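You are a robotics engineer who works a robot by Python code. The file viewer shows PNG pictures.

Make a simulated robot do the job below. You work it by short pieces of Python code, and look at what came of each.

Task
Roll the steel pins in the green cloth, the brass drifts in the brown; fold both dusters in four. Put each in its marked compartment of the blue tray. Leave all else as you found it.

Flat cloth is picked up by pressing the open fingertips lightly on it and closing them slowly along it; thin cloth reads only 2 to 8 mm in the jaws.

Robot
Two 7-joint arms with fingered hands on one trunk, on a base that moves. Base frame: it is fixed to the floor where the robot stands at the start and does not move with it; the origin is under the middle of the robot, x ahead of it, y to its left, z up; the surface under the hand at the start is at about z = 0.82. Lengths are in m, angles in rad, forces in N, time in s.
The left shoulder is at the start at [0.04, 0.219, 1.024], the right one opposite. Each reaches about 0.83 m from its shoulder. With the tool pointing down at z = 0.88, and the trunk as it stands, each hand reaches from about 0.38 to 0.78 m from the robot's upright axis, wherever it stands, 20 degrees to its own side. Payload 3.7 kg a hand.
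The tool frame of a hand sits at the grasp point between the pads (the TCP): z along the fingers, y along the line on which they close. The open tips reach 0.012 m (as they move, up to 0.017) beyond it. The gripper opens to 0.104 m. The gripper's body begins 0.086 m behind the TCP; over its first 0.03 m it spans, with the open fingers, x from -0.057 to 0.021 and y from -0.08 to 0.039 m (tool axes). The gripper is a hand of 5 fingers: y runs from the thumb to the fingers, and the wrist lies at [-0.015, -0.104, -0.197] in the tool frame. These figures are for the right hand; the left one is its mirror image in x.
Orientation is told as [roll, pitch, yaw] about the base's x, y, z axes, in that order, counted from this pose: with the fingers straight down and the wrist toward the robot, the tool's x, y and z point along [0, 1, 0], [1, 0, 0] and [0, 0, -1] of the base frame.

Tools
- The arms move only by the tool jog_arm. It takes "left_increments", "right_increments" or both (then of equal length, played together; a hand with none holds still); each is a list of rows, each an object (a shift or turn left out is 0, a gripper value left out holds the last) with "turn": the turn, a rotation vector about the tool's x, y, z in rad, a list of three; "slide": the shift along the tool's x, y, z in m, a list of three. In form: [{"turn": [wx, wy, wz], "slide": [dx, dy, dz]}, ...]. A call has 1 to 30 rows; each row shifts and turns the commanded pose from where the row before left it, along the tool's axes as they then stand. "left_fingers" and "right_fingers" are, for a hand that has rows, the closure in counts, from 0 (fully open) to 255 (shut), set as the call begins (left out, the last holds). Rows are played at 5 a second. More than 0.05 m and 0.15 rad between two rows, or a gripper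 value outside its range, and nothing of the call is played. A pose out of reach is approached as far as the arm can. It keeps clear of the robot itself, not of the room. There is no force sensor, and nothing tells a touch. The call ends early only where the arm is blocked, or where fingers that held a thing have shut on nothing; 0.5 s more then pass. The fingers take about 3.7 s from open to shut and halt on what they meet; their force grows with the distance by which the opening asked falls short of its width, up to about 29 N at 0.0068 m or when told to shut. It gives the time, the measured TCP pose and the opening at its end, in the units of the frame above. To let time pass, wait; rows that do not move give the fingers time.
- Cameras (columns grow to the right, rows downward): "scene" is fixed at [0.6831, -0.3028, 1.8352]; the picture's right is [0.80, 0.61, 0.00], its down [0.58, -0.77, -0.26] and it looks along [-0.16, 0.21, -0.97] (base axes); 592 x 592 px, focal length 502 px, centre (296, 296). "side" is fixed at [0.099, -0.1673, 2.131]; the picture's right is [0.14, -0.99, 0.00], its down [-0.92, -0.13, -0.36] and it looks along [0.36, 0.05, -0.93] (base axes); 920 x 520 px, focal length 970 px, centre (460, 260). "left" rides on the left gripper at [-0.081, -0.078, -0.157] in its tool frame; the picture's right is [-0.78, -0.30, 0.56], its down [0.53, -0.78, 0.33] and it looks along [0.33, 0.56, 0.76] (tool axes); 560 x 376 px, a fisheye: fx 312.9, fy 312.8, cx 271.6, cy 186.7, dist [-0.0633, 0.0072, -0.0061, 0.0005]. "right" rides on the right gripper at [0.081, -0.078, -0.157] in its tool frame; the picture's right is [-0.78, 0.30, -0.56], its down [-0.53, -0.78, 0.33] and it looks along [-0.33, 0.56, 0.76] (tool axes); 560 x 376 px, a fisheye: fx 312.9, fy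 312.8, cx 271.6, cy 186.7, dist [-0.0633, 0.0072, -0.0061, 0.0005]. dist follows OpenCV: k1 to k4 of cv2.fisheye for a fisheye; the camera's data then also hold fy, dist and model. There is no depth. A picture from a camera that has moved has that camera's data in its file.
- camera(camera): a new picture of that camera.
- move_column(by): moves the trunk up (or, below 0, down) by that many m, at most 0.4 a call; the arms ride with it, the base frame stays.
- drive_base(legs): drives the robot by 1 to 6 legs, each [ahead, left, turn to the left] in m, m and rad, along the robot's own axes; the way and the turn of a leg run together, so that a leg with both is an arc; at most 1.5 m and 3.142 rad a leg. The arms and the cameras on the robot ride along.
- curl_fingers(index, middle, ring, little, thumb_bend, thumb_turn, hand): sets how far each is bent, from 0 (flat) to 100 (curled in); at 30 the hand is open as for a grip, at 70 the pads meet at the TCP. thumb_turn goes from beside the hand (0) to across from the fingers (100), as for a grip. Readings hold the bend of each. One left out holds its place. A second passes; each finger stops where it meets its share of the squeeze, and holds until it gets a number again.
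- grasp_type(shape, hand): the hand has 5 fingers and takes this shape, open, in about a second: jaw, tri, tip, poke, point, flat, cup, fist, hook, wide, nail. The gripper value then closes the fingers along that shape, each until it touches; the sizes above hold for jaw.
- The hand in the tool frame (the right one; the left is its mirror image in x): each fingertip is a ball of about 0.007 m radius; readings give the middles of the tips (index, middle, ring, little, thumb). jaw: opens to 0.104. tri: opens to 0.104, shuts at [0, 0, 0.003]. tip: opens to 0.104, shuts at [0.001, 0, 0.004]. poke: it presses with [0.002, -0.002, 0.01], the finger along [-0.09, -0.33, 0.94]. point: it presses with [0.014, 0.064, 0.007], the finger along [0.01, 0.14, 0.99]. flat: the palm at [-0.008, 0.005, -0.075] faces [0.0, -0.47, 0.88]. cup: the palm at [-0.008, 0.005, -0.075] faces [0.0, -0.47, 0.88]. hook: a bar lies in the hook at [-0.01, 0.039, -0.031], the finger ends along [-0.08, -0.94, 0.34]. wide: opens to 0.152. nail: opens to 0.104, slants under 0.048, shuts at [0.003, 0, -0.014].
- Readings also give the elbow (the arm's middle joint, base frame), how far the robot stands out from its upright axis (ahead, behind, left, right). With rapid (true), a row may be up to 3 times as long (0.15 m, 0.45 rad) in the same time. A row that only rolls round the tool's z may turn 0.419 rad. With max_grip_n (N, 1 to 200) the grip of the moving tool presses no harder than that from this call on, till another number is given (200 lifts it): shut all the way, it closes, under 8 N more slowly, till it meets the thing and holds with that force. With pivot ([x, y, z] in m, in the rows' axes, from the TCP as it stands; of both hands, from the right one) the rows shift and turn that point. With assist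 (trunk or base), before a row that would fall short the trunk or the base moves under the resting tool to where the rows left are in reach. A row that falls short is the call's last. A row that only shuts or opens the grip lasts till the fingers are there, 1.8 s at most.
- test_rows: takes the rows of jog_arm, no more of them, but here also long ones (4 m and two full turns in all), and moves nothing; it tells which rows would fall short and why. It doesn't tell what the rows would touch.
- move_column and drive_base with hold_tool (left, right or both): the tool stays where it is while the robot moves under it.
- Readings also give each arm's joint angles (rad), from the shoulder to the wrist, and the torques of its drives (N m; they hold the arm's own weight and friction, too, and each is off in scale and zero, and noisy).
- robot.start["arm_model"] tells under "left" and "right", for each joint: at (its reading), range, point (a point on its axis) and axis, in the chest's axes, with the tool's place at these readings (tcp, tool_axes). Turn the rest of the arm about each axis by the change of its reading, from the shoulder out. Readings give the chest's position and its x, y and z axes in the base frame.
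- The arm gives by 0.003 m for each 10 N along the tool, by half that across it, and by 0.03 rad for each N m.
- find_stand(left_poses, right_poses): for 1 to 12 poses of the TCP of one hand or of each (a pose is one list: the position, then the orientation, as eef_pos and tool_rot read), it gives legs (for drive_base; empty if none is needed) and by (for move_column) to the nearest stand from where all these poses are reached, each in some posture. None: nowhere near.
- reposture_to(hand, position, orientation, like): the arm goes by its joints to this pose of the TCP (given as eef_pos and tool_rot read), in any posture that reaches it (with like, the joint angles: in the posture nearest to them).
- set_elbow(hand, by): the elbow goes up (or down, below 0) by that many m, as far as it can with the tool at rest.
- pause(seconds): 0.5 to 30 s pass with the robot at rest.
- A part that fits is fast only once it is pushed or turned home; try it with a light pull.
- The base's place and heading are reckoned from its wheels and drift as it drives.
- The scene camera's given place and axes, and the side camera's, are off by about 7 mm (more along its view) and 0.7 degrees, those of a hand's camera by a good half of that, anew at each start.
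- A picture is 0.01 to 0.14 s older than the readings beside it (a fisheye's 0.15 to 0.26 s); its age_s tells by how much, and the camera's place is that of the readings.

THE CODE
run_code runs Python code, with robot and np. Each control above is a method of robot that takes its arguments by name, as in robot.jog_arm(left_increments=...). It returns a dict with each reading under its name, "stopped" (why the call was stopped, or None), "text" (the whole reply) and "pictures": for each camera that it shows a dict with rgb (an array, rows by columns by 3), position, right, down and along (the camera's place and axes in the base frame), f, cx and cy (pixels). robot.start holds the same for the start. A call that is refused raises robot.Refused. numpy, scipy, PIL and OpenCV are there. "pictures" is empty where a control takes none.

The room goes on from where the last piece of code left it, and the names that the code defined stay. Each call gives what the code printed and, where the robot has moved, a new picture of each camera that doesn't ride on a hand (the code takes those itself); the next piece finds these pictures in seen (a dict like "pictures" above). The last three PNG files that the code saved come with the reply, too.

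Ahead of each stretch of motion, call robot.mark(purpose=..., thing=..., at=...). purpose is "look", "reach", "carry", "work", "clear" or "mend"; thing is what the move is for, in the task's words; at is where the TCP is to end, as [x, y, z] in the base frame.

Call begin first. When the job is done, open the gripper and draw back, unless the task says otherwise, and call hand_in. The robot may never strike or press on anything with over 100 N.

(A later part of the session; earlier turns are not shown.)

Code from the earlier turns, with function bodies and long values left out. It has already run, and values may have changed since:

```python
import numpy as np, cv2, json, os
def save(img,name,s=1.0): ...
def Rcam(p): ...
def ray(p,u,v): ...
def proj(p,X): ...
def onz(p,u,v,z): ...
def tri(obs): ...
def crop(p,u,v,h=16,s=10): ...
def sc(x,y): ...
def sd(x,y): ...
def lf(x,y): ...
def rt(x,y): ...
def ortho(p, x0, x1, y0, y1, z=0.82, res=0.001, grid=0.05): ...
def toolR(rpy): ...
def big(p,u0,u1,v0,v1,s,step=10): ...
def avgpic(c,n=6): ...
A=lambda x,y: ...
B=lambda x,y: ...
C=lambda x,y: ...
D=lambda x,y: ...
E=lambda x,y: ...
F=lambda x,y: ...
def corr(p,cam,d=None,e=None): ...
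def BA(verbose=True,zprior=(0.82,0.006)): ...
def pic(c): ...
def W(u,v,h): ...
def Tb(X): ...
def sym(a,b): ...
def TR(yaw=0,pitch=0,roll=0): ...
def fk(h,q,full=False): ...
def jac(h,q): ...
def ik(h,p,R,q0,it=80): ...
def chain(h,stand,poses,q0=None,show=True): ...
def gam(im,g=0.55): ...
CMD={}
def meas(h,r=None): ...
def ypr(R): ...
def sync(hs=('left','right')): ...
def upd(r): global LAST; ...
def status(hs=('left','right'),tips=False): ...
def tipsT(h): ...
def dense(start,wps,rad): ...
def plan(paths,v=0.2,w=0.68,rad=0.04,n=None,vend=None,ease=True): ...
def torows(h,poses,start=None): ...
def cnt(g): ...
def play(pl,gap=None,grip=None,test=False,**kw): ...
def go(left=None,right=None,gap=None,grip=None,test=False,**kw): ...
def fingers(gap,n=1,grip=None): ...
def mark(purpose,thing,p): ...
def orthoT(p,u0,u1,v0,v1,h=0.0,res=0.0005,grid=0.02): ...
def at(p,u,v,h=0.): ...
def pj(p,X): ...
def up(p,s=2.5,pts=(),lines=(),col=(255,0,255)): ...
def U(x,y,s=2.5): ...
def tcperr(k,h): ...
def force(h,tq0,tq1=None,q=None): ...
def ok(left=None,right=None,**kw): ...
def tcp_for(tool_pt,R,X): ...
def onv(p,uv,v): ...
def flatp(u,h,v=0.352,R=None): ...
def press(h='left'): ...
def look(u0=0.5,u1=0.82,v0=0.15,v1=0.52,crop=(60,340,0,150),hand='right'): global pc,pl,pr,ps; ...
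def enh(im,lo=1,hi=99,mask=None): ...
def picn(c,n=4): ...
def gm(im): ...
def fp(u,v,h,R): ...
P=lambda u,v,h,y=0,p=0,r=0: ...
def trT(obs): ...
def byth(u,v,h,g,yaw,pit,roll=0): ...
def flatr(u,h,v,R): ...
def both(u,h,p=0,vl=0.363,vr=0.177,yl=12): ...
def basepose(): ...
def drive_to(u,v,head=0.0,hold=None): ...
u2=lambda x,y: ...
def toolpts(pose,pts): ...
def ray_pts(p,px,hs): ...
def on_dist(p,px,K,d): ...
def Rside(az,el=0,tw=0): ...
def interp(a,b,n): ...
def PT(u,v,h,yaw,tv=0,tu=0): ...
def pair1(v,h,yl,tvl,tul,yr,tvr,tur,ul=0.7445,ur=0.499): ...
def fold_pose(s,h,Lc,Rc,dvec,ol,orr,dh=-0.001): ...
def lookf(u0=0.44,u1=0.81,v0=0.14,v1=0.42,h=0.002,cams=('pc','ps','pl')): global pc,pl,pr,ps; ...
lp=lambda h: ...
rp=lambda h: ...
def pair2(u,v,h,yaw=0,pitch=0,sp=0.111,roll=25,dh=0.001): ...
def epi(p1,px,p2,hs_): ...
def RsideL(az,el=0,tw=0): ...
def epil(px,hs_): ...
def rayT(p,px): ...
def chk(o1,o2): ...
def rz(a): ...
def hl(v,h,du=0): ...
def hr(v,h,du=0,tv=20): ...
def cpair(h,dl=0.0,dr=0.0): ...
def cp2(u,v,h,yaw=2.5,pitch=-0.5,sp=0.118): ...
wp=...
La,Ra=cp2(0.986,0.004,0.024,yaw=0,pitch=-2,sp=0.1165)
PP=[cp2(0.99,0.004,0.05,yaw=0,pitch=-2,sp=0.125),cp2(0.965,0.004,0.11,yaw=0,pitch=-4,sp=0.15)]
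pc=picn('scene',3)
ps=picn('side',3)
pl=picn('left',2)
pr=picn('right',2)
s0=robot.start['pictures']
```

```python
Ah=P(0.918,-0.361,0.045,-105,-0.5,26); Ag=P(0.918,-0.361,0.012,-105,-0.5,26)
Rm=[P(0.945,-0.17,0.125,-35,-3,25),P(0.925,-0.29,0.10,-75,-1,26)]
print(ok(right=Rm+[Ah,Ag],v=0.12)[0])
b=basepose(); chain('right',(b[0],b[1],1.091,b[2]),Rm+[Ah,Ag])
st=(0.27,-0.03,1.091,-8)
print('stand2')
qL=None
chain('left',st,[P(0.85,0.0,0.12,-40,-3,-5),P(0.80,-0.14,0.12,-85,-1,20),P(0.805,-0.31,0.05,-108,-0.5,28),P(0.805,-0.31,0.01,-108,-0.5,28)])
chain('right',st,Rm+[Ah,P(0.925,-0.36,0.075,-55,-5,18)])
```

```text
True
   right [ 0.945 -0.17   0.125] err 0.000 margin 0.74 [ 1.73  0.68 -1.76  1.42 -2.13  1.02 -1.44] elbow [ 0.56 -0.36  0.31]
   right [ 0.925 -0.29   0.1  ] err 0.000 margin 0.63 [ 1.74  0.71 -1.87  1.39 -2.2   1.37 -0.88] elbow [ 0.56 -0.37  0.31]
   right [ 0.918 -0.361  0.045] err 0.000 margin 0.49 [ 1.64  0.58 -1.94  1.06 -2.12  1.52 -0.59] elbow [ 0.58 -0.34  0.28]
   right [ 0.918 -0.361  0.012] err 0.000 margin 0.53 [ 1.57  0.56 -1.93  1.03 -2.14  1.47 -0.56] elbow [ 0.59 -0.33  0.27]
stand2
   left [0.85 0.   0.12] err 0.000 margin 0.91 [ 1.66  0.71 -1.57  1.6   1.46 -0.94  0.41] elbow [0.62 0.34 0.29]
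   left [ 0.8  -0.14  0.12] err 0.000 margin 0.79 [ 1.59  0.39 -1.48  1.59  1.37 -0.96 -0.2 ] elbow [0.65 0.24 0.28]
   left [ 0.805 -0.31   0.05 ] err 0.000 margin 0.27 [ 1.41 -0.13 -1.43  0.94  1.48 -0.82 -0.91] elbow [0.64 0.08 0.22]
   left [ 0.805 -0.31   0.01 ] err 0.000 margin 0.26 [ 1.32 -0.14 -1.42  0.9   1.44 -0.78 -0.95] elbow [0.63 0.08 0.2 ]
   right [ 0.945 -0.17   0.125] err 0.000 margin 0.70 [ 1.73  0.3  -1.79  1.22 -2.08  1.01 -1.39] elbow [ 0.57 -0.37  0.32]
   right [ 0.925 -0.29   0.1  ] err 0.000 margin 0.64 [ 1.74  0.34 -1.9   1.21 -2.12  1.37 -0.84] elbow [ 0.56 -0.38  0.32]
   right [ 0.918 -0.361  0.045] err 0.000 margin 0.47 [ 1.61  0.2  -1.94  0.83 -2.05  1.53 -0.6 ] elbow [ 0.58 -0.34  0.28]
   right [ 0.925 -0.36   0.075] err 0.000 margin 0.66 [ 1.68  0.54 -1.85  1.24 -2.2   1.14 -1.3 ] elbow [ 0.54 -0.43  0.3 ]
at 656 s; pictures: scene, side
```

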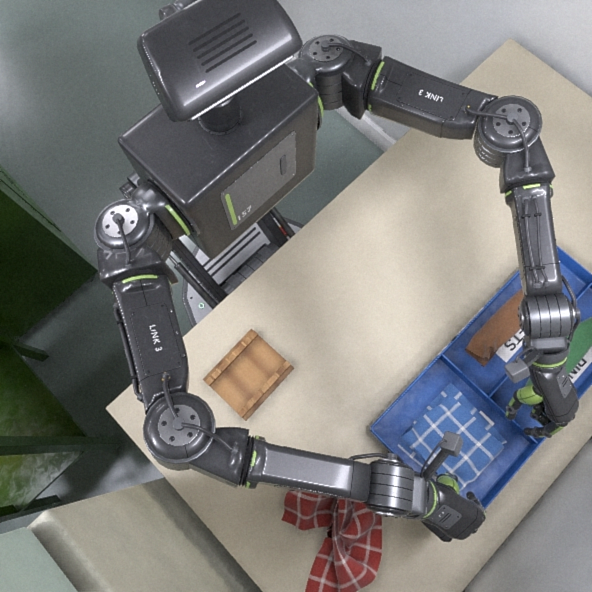

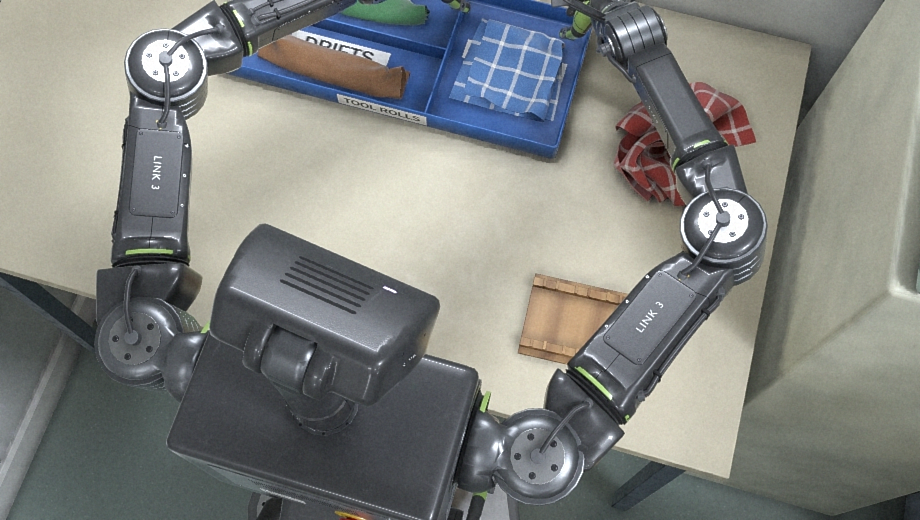

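```python
Lm=[P(0.90,0.085,0.13,-20,-3,-14),P(0.82,0.09,0.135,-50,-2,0)]
g,t=ok(right=Rm+[Ah],left=Lm,v=0.14)
if g:
    mark('reach','red duster (far corner)',Ag[0])
    go(right=Rm+[Ah],left=Lm,gap={'right':0.028,'left':0.028},v=0.14)
    status(['left','right'],tips=True)
    pr=picn('right',4); pc=picn('scene',2); ps=picn('side',2)
    save(gam(orthoT(pr,0.84,0.99,-0.43,-0.27,h=0.001,res=0.0002)),'a.png'); save(gam(pr['rgb']),'b.png',2)
```

```text
t 660.1 base [0.268 0.036] head 0.2 chest z 1.093
  left [0.8201 0.0905 0.1357] [-49.9  -2.3  -0.1] meas-cmd mm [0.1 0.5 0.7] gap 0.0266 bend [59.0, 93.0, 95.0, 96.0, 59.0, 100.0] 
      elbow [0.58 0.42 0.34] q [1.82, 0.592, -1.744, 1.592, 1.688, -0.852, 0.138] tq [20.43, -1.88, 7.92, 1.19, -0.24, 0.89, -0.14]
      tips [[0.8337, 0.075, 0.1316], [0.8226, 0.1006, 0.1837], [0.8328, 0.1139, 0.1903], [0.8408, 0.122, 0.1965], [0.8061, 0.1073, 0.1312]]
  right [ 0.9171 -0.3607  0.0455] [-105.2   -0.5   25.9] meas-cmd mm [-0.9  0.3  0.5] gap 0.03 bend [59.0, 93.0, 95.0, 96.0, 58.0, 100.0] 
      elbow [ 0.59 -0.34  0.31] q [1.733, 0.567, -2.112, 1.112, -1.997, 1.464, -0.524] tq [18.44, -0.35, 5.21, -2.48, -0.66, 0.22, -0.04]
      tips [[0.9134, -0.3803, 0.0422], [0.8901, -0.3494, 0.0836], [0.8744, -0.3417, 0.0838], [0.8603, -0.3371, 0.0856], [0.9234, -0.3407, 0.0439]]
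at 660 s; pictures: scene, side, a.png, b.png
```

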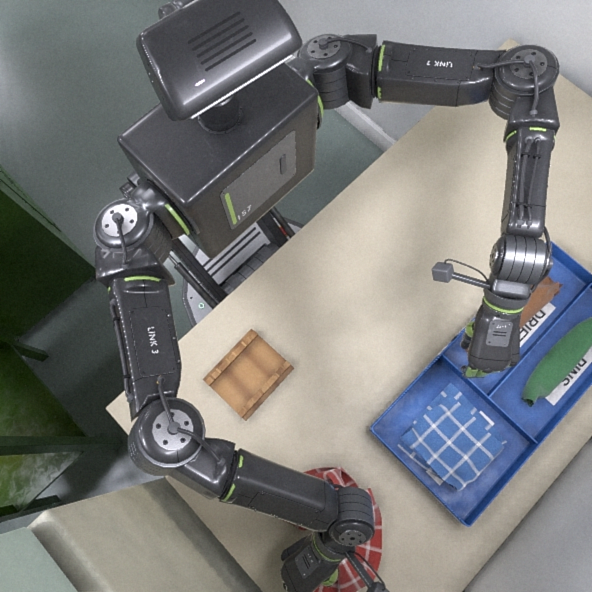

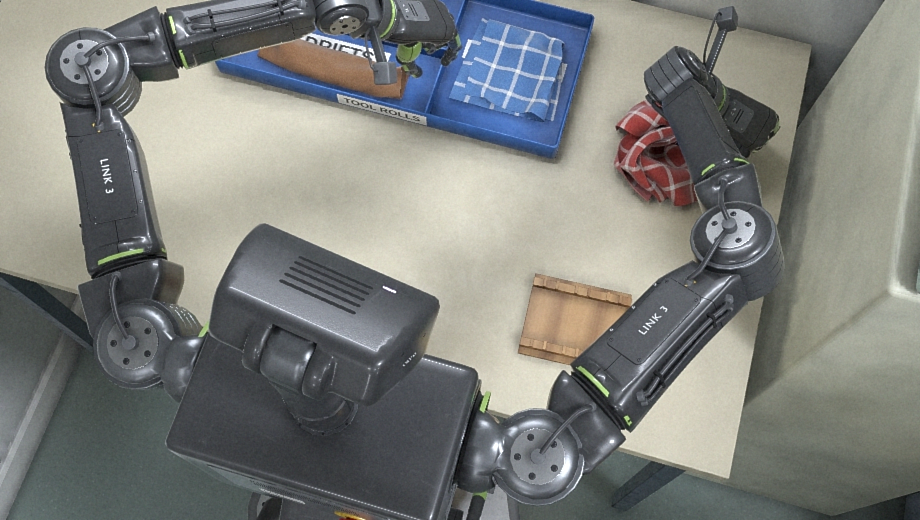

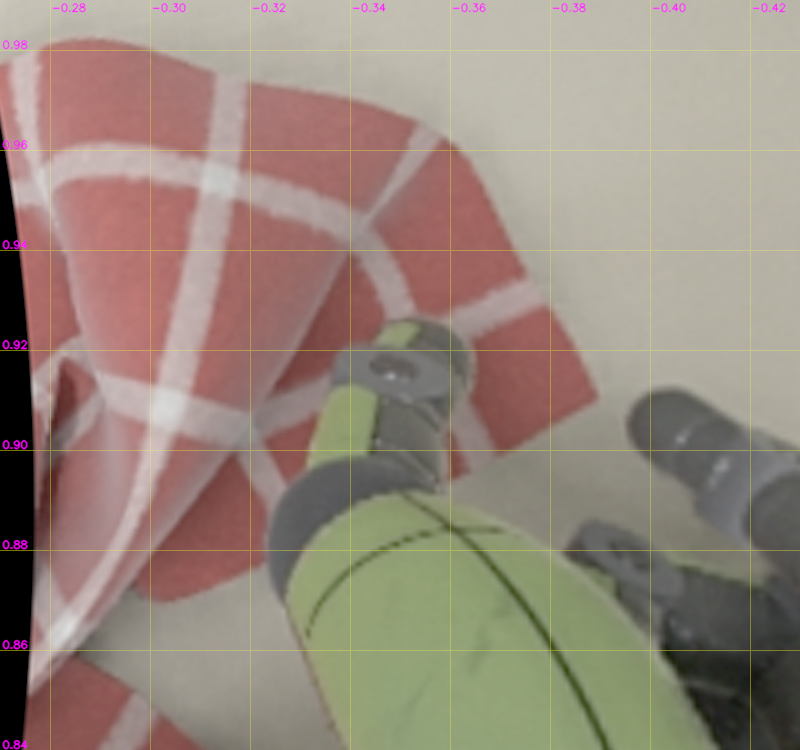

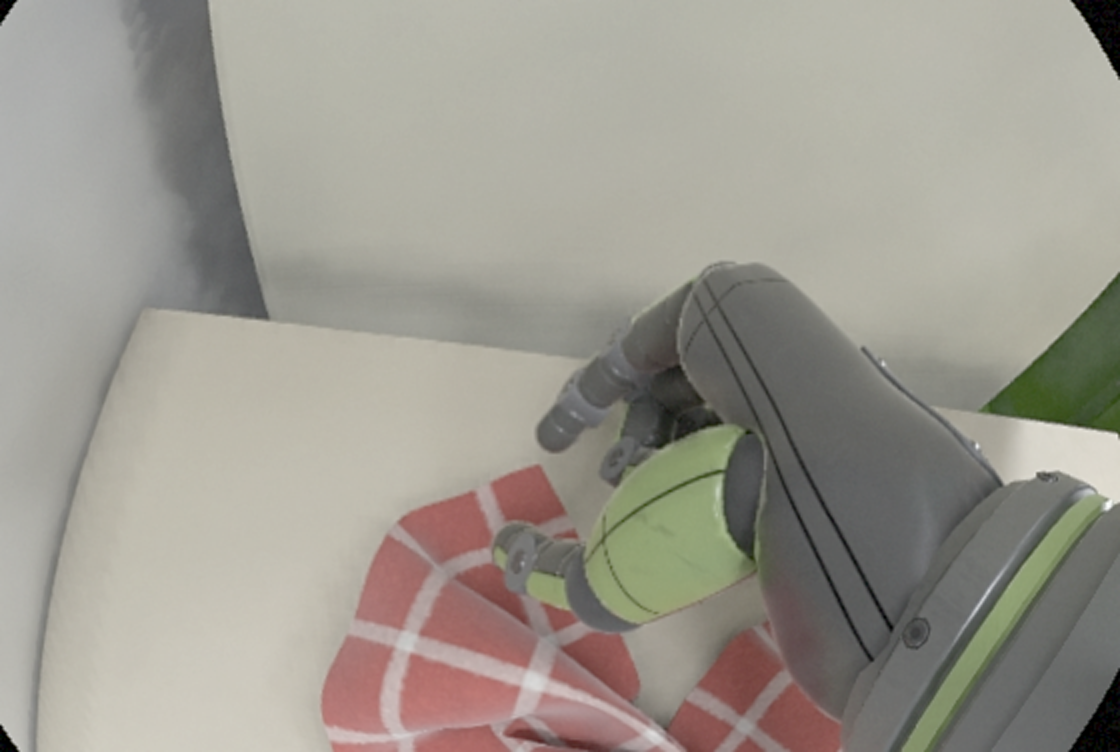

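```python
go(right=[P(0.9178,-0.3597,0.0115,-105,-0.5,26)],v=0.045)
status(['right'],tips=True)
m=meas('right'); dz=m[0][2]-CMD['right'][0][2]; print(dz)
if dz<0.0018:
    go(right=[P(0.9178,-0.3597,0.009,-105,-0.5,26)],n=2); status(['right'],tips=True)
fingers({'right':0.002},n=8,grip=6)
status(['right'],tips=True); tp=tipsT('right'); print('tip dist',np.linalg.norm(tp[0]-tp[4]))
pr=picn('right',3); save(gam(big(pr,150,370,170,360,5,20)),'c.png')
```

```text
t 661.3 base [0.268 0.036] head 0.2 chest z 1.092
  right [ 0.917  -0.3586  0.015 ] [-105.1   -0.4   26.1] meas-cmd mm [-0.8  1.1  3.5] gap 0.0293 bend [59.0, 93.0, 95.0, 96.0, 59.0, 100.0] 
      elbow [ 0.59 -0.33  0.29] q [1.672, 0.55, -2.117, 1.084, -2.018, 1.421, -0.489] tq [15.49, 0.63, 4.11, -1.54, -0.22, 0.2, -0.17]
      tips [[0.9133, -0.3782, 0.0117], [0.8898, -0.3474, 0.0531], [0.8741, -0.3397, 0.0532], [0.86, -0.3351, 0.055], [0.9242, -0.3398, 0.0128]]
0.0035000000000000118
t 663.4 base [0.268 0.036] head 0.2 chest z 1.092
  right [ 0.9168 -0.3587  0.0129] [-105.2   -0.5   26. ] meas-cmd mm [-1.   1.   1.4] gap 0.0108 bend [71.0, 100.0, 100.0, 100.0, 67.0, 100.0] 
      elbow [ 0.59 -0.33  0.29] q [1.67, 0.55, -2.119, 1.084, -2.016, 1.421, -0.489] tq [16.61, 0.41, 4.04, -2.06, -0.44, 0.44, -0.07]
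      tips [[0.9184, -0.3652, 0.0122], [0.8857, -0.3475, 0.0622], [0.8676, -0.3407, 0.0617], [0.8558, -0.3354, 0.06], [0.9208, -0.3526, 0.012]]
tip dist 0.012842507543310979
at 663 s; pictures: scene, side, c.png
```

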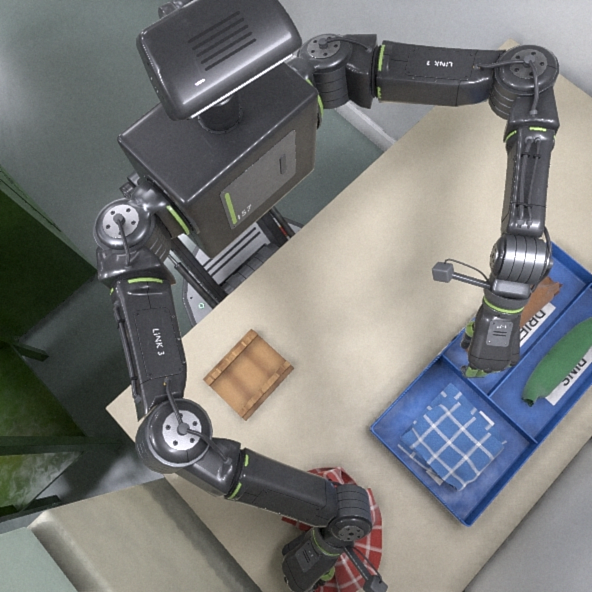

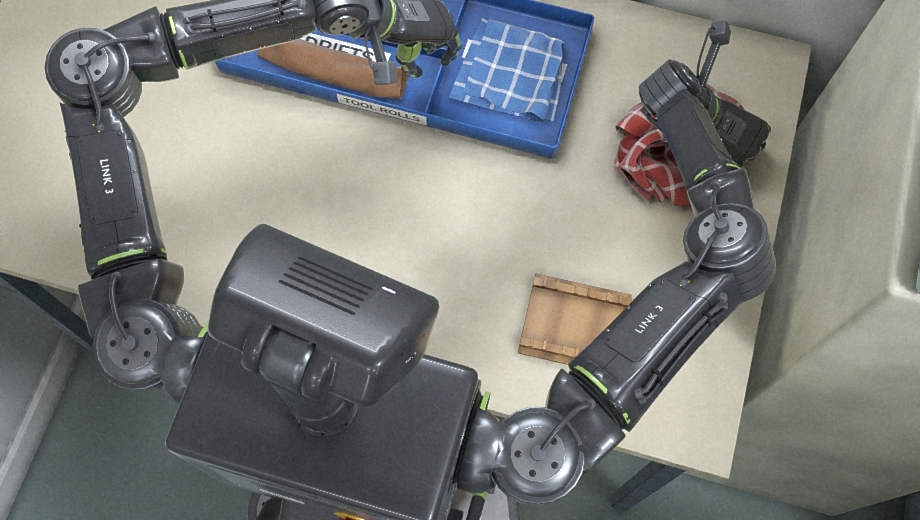

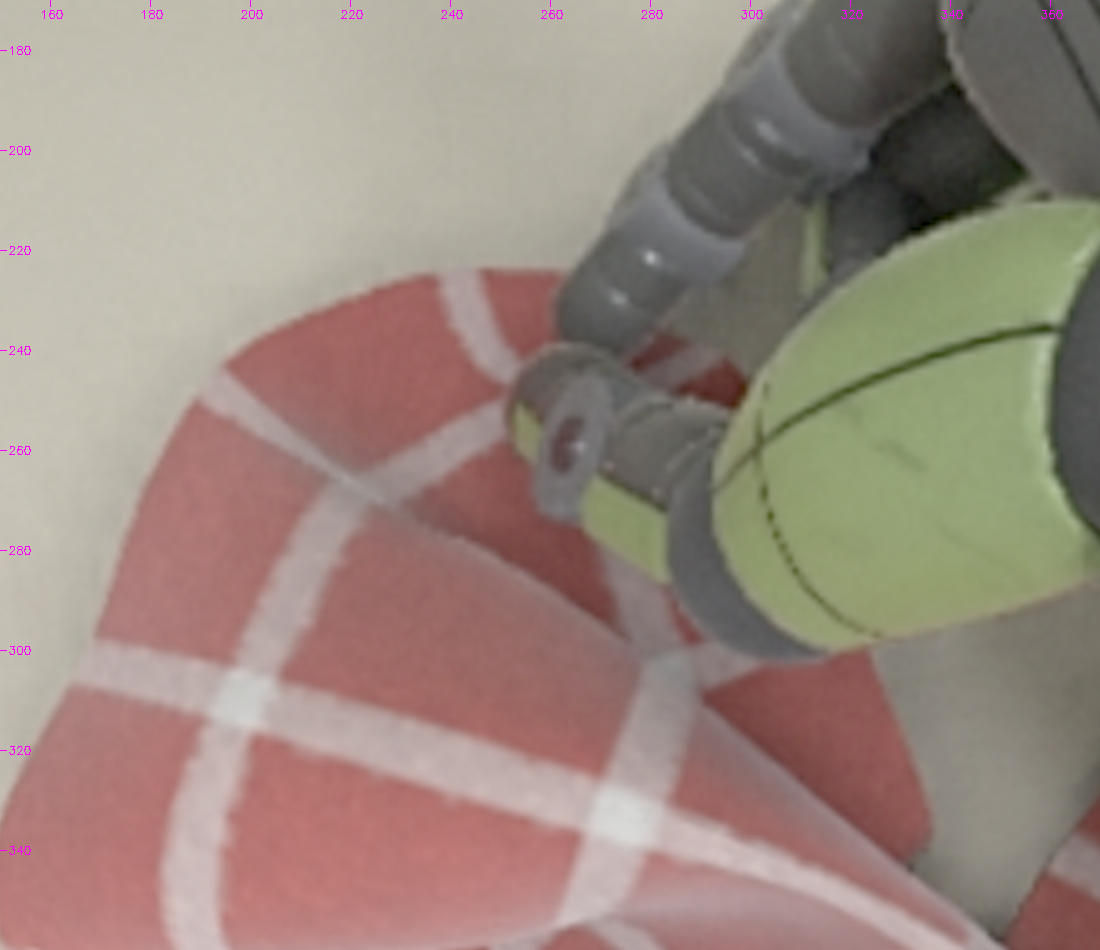

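```python
mark('mend','red duster (far corner)',(0.92,-0.35,0.01))
go(right=[P(0.9195,-0.354,0.028,-105,-2.2,26)],n=3)
go(right=[P(0.921,-0.349,0.032,-105,-2.2,26)],gap={'right':0.032},n=4)
status(['right'],tips=True)
pr=picn('right',4)
save(gam(orthoT(pr,0.84,0.99,-0.43,-0.27,h=0.001,res=0.0002)),'a.png'); save(gam(pr['rgb']),'b.png',2)
```

```text
STOPPED: stopped in row 3 (right hand): the held thing left the tool; the commanded pose is now the measured one
t: 664.7
left_eef_pos: [0.8248, -0.0255, 0.9557]
left_tool_rot: [-0.002, -0.039, -1.012]
left_finger_gap: 0.0266
left_shape: tip
left_bend: [59.0, 93.0, 95.0, 96.0, 59.0, 100.0]
left_fingertips: [[0.0004, 0.0205, 0.0049], [0.0083, -0.0042, -0.0482], [0.0246, -0.0075, -0.055], [0.036, -0.0083, -0.0613], [0.0001, -0.022, 0.0036]]
left_joint angles: [1.82, 0.59, -1.744, 1.592, 1.689, -0.852, 0.138]
left_joint torques: [21.75, -1.42, 7.36, 1.62, -0.31, 1.05, -0.13]
left_elbow: [0.6291, 0.3329, 1.1571]
right_eef_pos: [0.8608, -0.4788, 0.848]
right_tool_rot: [0.457, -0.037, -1.976]
right_finger_gap: 0.0014
right_shape: tip
right_bend: [67.0, 93.0, 95.0, 96.0, 70.0, 100.0]
right_fingertips: [[0.001
t 666.0 base [0.268 0.036] head 0.2 chest z 1.092
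  right [ 0.921  -0.349   0.0323] [-105.2   -2.1   26.2] meas-cmd mm [0.  0.  0.3] gap 0.0317 bend [57.0, 93.0, 95.0, 96.0, 57.0, 100.0] 
      elbow [ 0.6  -0.32  0.3 ] q [1.698, 0.52, -2.117, 1.079, -2.012, 1.471, -0.499] tq [18.67, 0.05, 4.73, -2.08, -0.79, 0.42, -0.01]
      tips [[0.9166, -0.372, 0.0297], [0.8944, -0.3368, 0.0707], [0.8777, -0.3292, 0.071], [0.8655, -0.3241, 0.0719], [0.9289, -0.3262, 0.0291]]
at 666 s; pictures: scene, side, a.png, b.png
```

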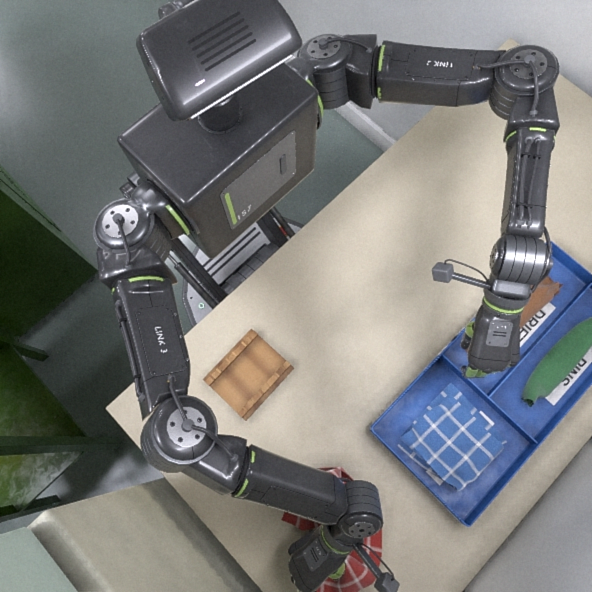

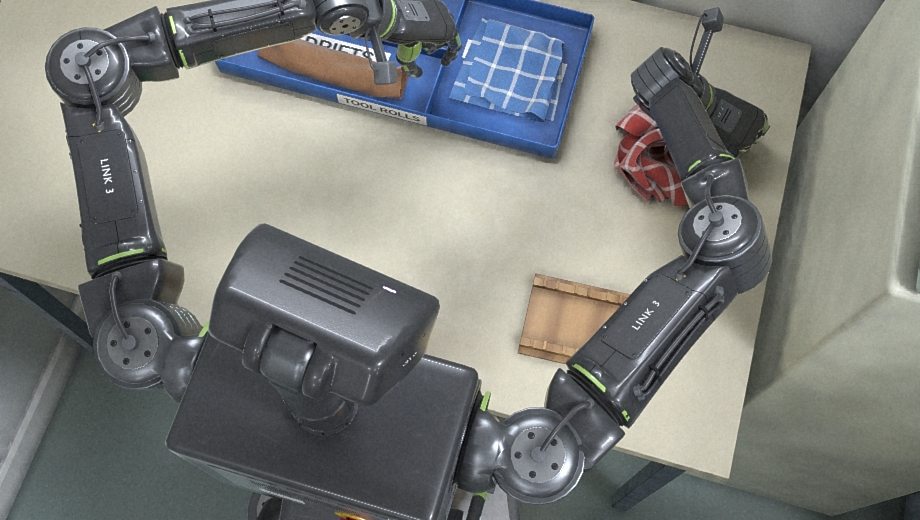

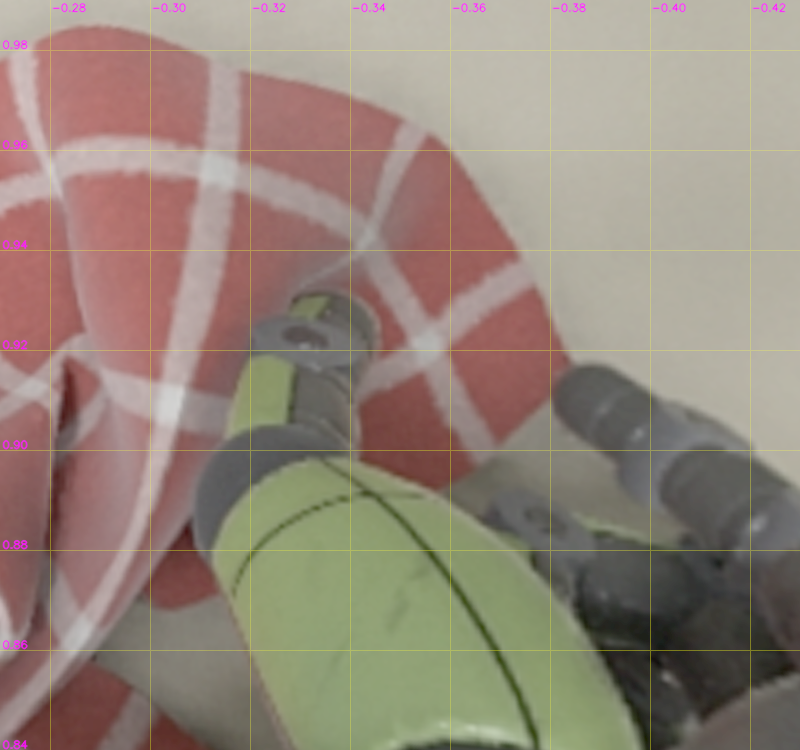

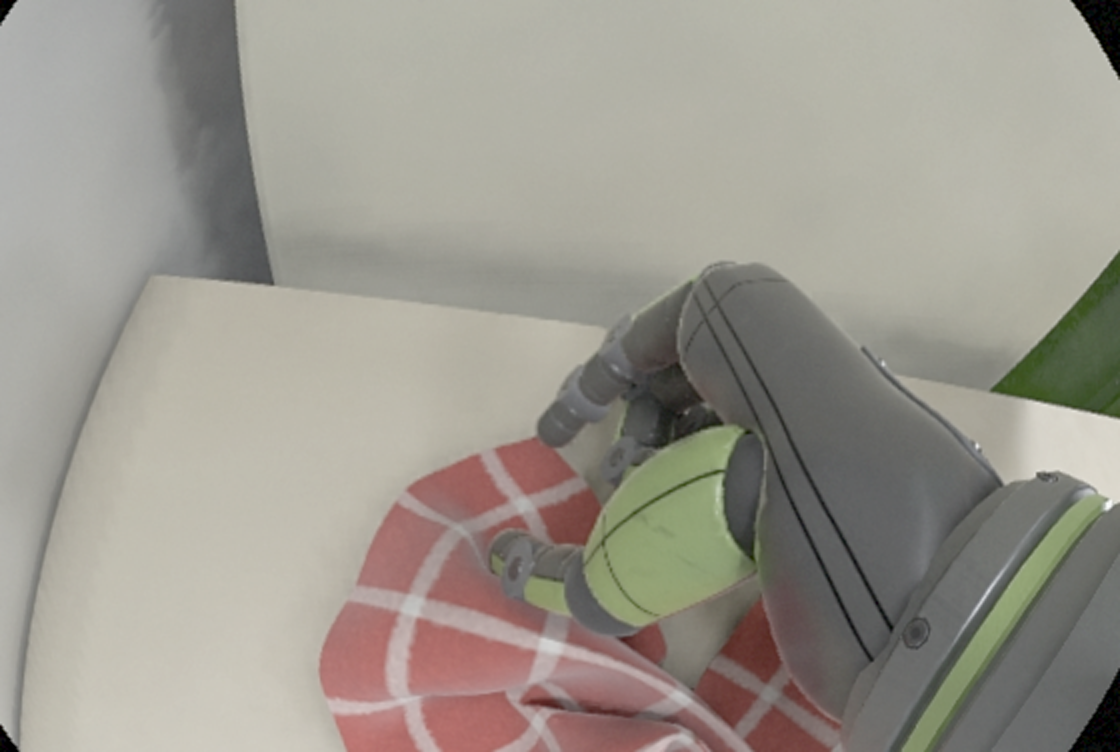

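```python
go(right=[P(0.9203,-0.3572,0.026,-105,-2.4,26)],gap={'right':0.028},n=3)
go(right=[P(0.9203,-0.3572,0.0092,-105,-2.4,26)],v=0.04)
status(['right'],tips=True)
pr=picn('right',2); a=gam(big(pr,150,370,170,360,4,20))
fingers({'right':0.002},n=8,grip=6)
status(['right'],tips=True); tp=tipsT('right'); print('tip dist',np.linalg.norm(tp[0]-tp[4]))
pr=picn('right',3); save(np.hstack([a,gam(big(pr,150,370,170,360,4,20))]),'c.png')
```

```text
t 668.2 base [0.268 0.036] head 0.2 chest z 1.092
  right [ 0.9198 -0.3555  0.0155] [-105.2   -2.2   26.2] meas-cmd mm [-0.5  1.7  6.3] gap 0.0286 bend [59.0, 93.0, 95.0, 96.0, 60.0, 100.0] 
      elbow [ 0.6  -0.32  0.29] q [1.66, 0.518, -2.121, 1.047, -2.025, 1.436, -0.497] tq [12.88, 0.38, 3.41, -1.76, 0.08, -0.1, -0.21]
      tips [[0.9154, -0.3762, 0.0127], [0.8941, -0.3432, 0.0537], [0.8765, -0.3357, 0.0542], [0.8634, -0.3303, 0.0544], [0.9272, -0.3355, 0.0123]]
t 671.1 base [0.268 0.036] head 0.2 chest z 1.092
  right [ 0.9207 -0.3556  0.013 ] [-105.2   -2.3   26.2] meas-cmd mm [0.4 1.6 3.8] gap 0.0053 bend [71.0, 100.0, 100.0, 100.0, 67.0, 100.0] 
      elbow [ 0.6  -0.32  0.29] q [1.656, 0.517, -2.122, 1.045, -2.026, 1.435, -0.494] tq [14.17, 0.85, 3.3, -1.71, -0.02, 0.5, -0.18]
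      tips [[0.9228, -0.3589, 0.0111], [0.8886, -0.3431, 0.0605], [0.8734, -0.3354, 0.0597], [0.861, -0.3308, 0.0591], [0.9262, -0.3495, 0.0124]]
tip dist 0.010084641788382939
at 671 s; pictures: scene, side, c.png
```

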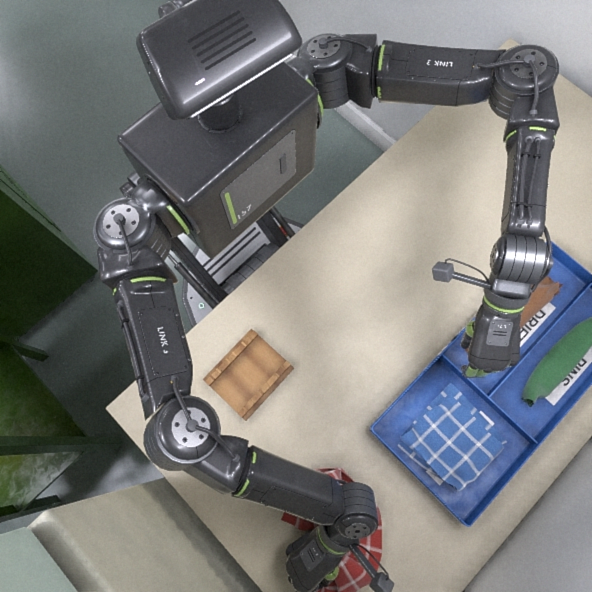

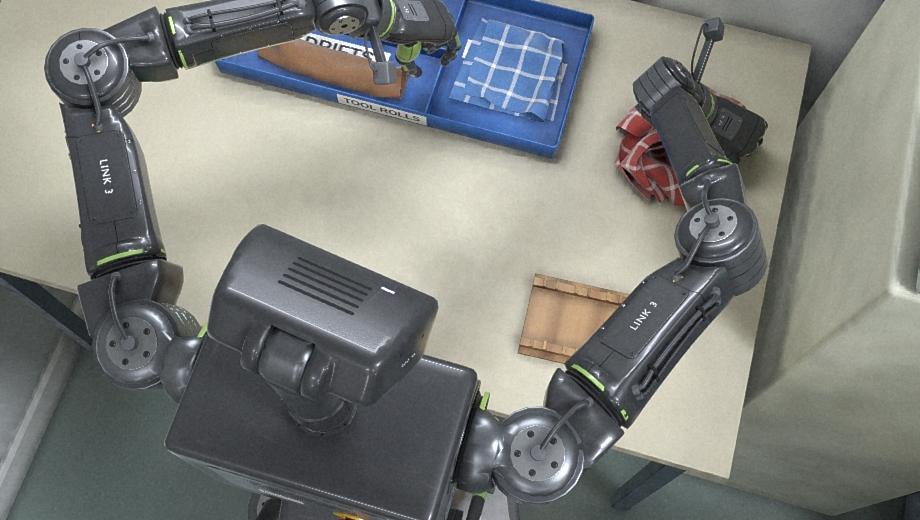

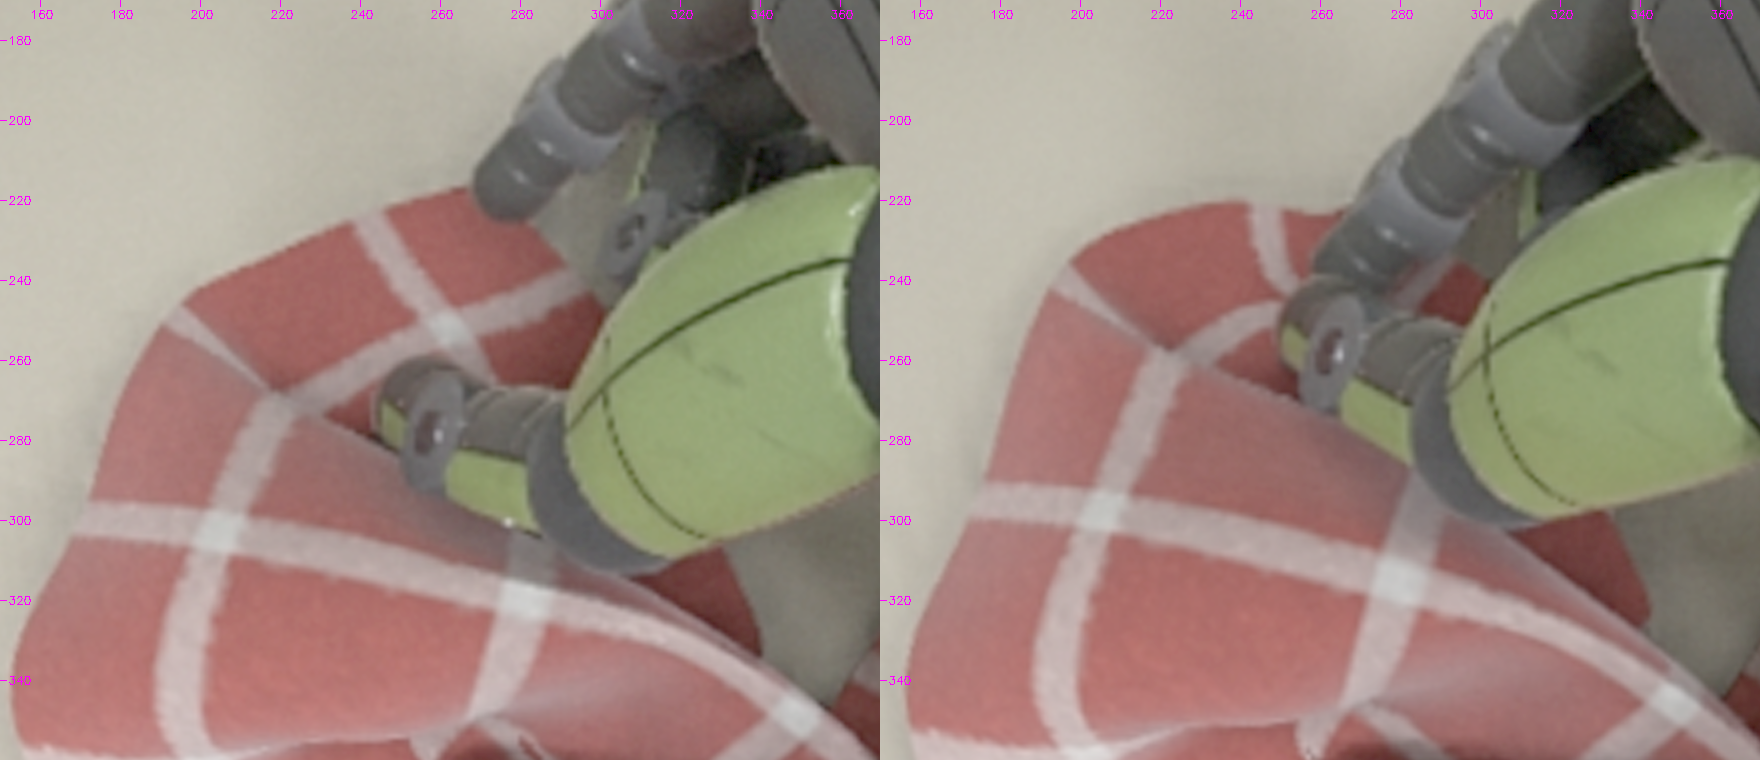

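```python
go(right=[P(0.9203,-0.3572,0.024,-105,-2.4,26)],n=2)
Ah=P(0.9105,-0.358,0.036,-62,-1.0,18)
go(right=[Ah],gap={'right':0.034},v=0.1)
status(['right'],tips=True)
pr=picn('right',4)
save(gam(orthoT(pr,0.84,0.99,-0.43,-0.27,h=0.001,res=0.0002)),'a.png'); save(gam(pr['rgb']),'b.png',2)
```

```text
t 673.7 base [0.268 0.036] head 0.2 chest z 1.093
  right [ 0.9104 -0.3578  0.0368] [-62.   -1.1  17.9] meas-cmd mm [-0.1  0.2  0.8] gap 0.0331 bend [56.0, 93.0, 95.0, 96.0, 57.0, 100.0] 
      elbow [ 0.53 -0.4   0.32] q [1.813, 0.829, -2.15, 1.382, -2.108, 1.042, -1.14] tq [16.22, -1.25, 6.24, -1.81, -0.71, -0.08, 0.05]
      tips [[0.9231, -0.378, 0.0339], [0.8885, -0.3645, 0.0789], [0.8711, -0.3698, 0.0812], [0.8586, -0.3752, 0.0851], [0.8991, -0.3361, 0.0326]]
at 674 s; pictures: scene, side, a.png, b.png
```

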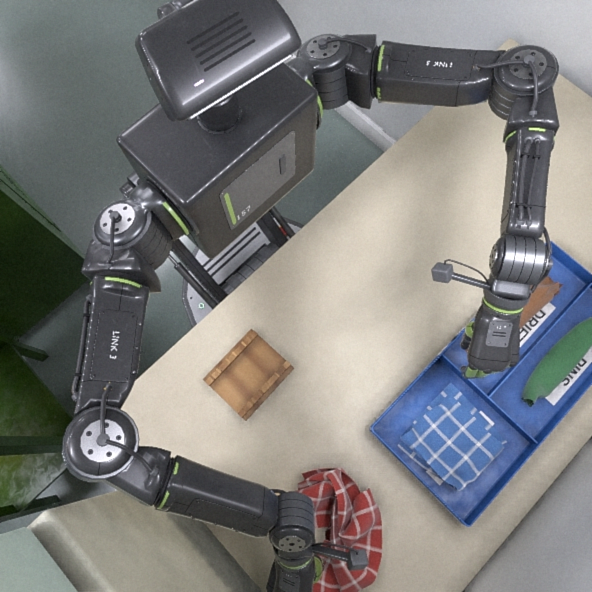

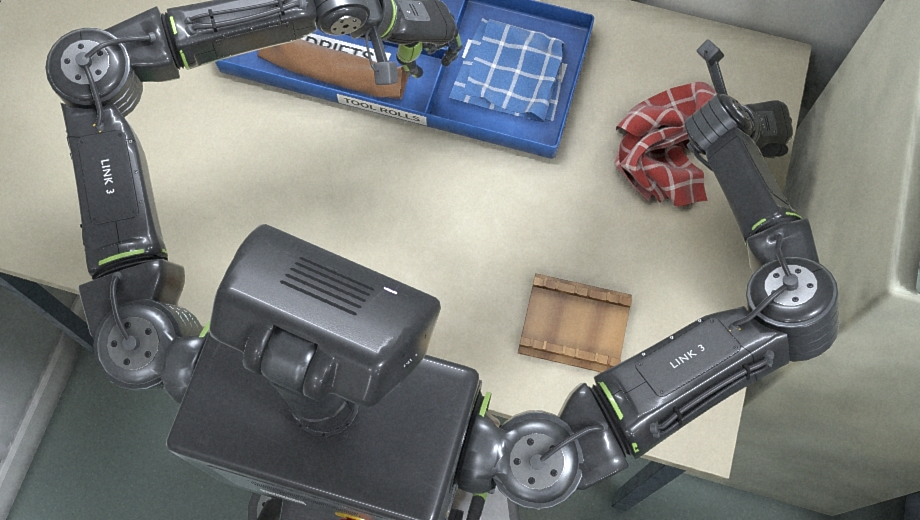

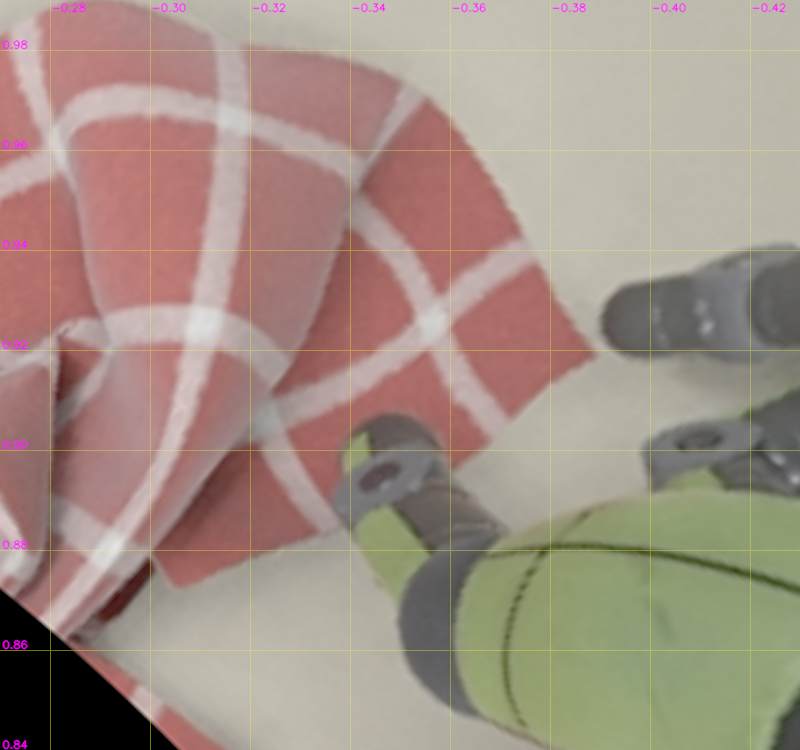

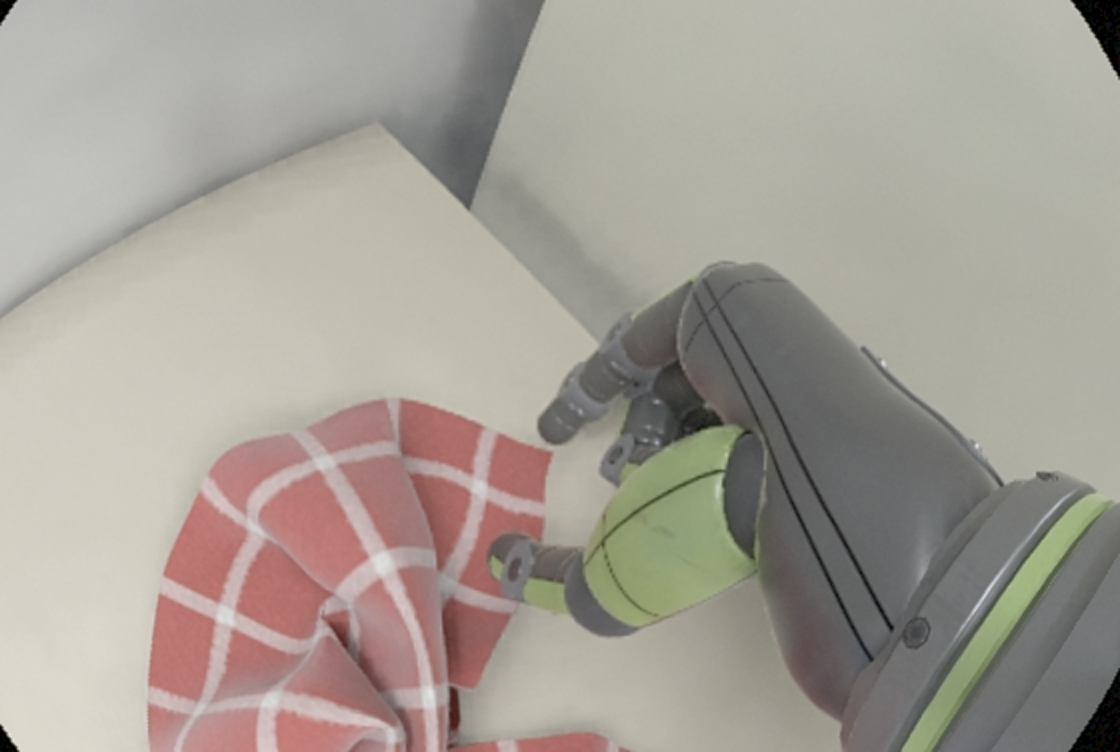

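```python
go(right=[P(0.911,-0.3563,0.0105,-61,-0.4,18)],v=0.04)
status(['right'],tips=True)
pr=picn('right',2); a=gam(big(pr,150,370,170,360,4,20))
fingers({'right':0.002},n=9,grip=6)
status(['right'],tips=True); tp=tipsT('right'); print('tip dist',np.linalg.norm(tp[0]-tp[4]))
pr=picn('right',3); save(np.hstack([a,gam(big(pr,150,370,170,360,4,20))]),'c.png')
```

```text
t 675.0 base [0.268 0.036] head 0.2 chest z 1.093
  right [ 0.9107 -0.3567  0.0159] [-61.1  -0.4  18.3] meas-cmd mm [-0.3 -0.4  5.4] gap 0.0338 bend [56.0, 93.0, 95.0, 96.0, 57.0, 100.0] 
      elbow [ 0.54 -0.4   0.31] q [1.765, 0.824, -2.149, 1.356, -2.124, 0.991, -1.131] tq [11.17, -1.35, 4.4, -0.68, -0.05, -0.18, -0.06]
      tips [[0.9238, -0.3766, 0.0128], [0.889, -0.3642, 0.0579], [0.8716, -0.3698, 0.0602], [0.8593, -0.3754, 0.064], [0.9013, -0.3354, 0.0125]]
t 678.5 base [0.268 0.036] head 0.2 chest z 1.093
  right [ 0.9118 -0.3559  0.0155] [-61.   -0.3  18.4] meas-cmd mm [0.8 0.4 5. ] gap 0.0019 bend [70.0, 99.0, 100.0, 100.0, 67.0, 100.0] 
      elbow [ 0.54 -0.4   0.31] q [1.763, 0.82, -2.147, 1.353, -2.122, 0.988, -1.131] tq [11.76, -0.86, 3.84, -1.33, -0.15, 0.26, -0.14]
      tips [[0.9173, -0.3593, 0.0122], [0.888, -0.3656, 0.0654], [0.8708, -0.3729, 0.068], [0.8601, -0.3765, 0.0683], [0.9091, -0.346, 0.0129]]
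tip dist 0.01563105882530033
at 678 s; pictures: scene, side, c.png
```

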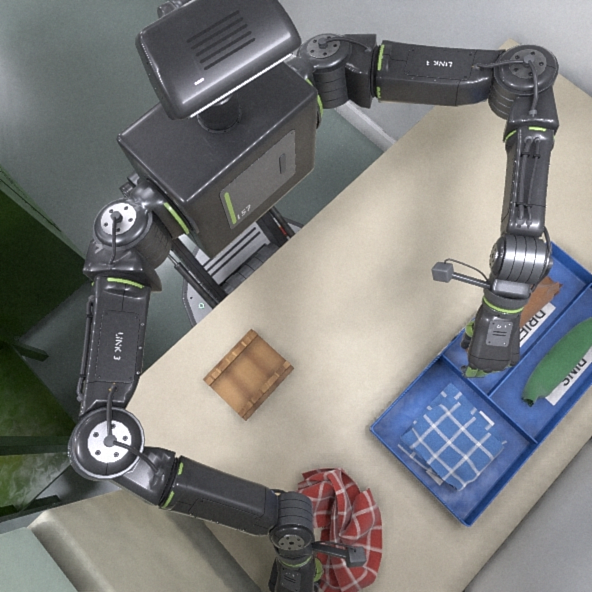

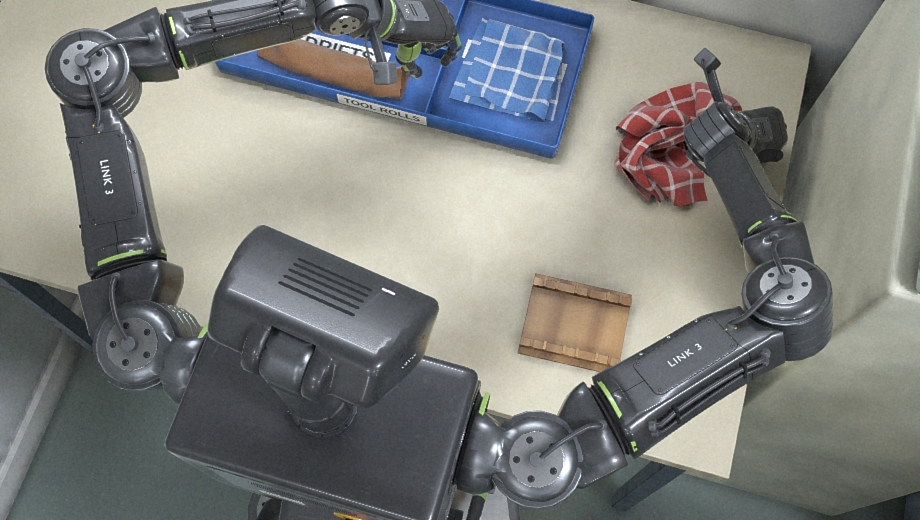

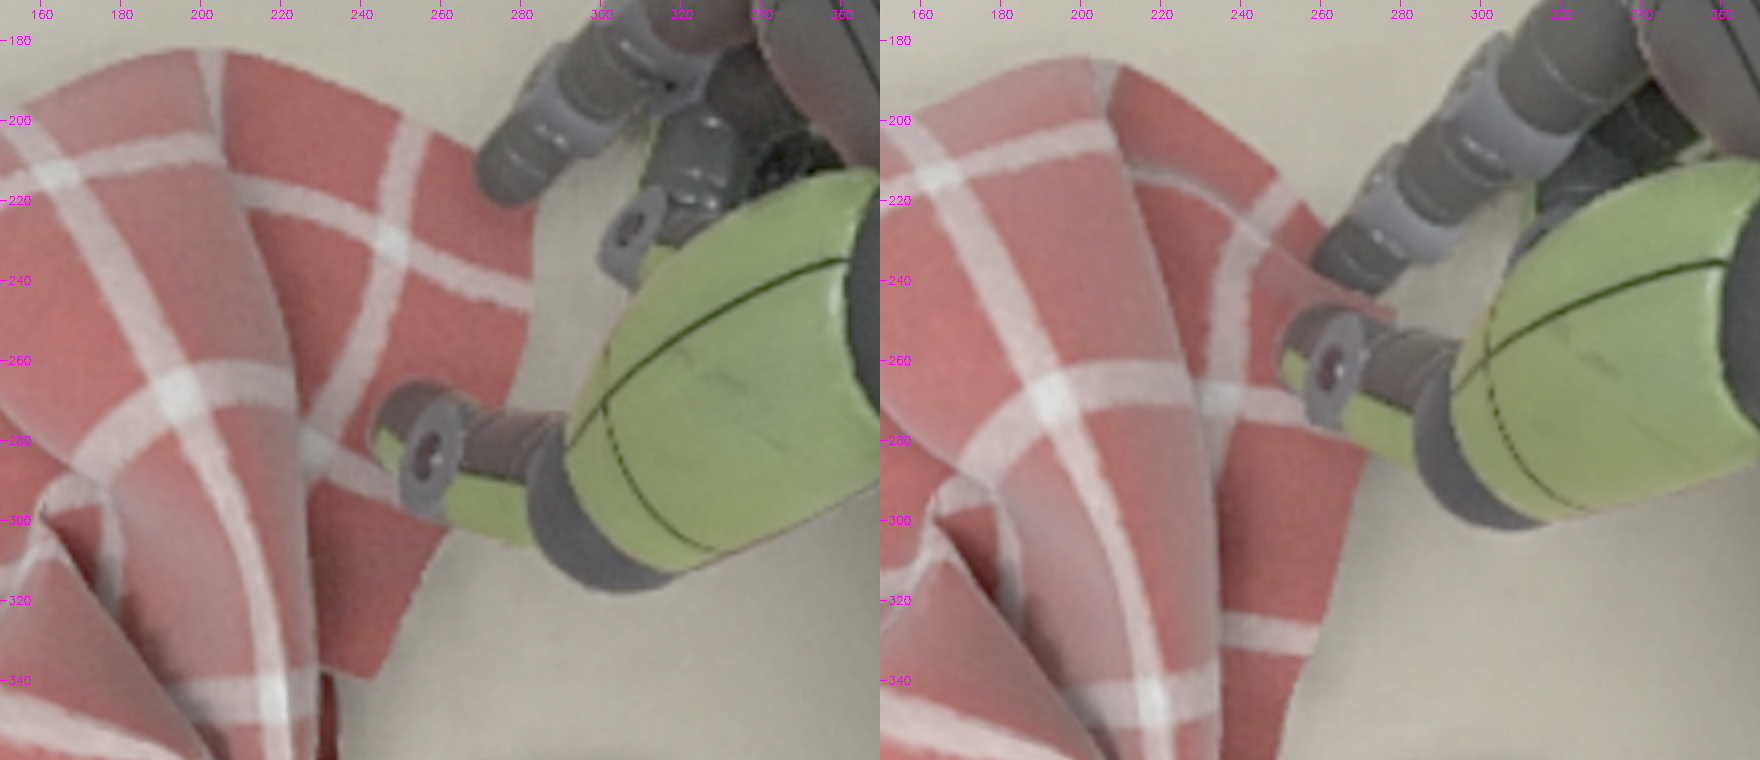

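```python
Rl=[P(0.914,-0.354,0.04,-61,-0.4,17),P(0.935,-0.345,0.08,-56,-1,12)]
g,t=ok(right=Rl,v=0.07)
if g:
    mark('work','red duster',Rl[-1][0])
    go(right=Rl,gap={'right':0.0},grip=10,v=0.07)
    status(['right']); tp=tipsT('right'); print('tip dist',np.linalg.norm(tp[0]-tp[4]))
pc=picn('scene',5); ps=picn('side',5); pr=picn('right',2); pl=picn('left',3)
save(np.hstack([gam(orthoT(p,0.74,0.92,-0.37,-0.19,h=0.003,res=0.0002)) for p in (pc,ps)]),'a.png'); save(np.hstack([gam(pl['rgb']),gam(pr['rgb'])]),'b.png',1.7)
```

```text
t 680.2 base [0.268 0.036] head 0.2 chest z 1.093
  right [ 0.9349 -0.3449  0.0807] [-56.1  -0.8  12.1] meas-cmd mm [-0.1  0.1  0.7] gap 0.0019 bend [70.0, 100.0, 100.0, 100.0, 68.0, 100.0] 
      elbow [ 0.55 -0.38  0.34] q [1.862, 0.723, -2.121, 1.21, -1.93, 1.087, -1.443] tq [17.61, -2.2, 6.01, -1.94, -0.78, -0.12, 0.07]
tip dist 0.014849242404917492
at 680 s; pictures: scene, side, a.png, b.png
```

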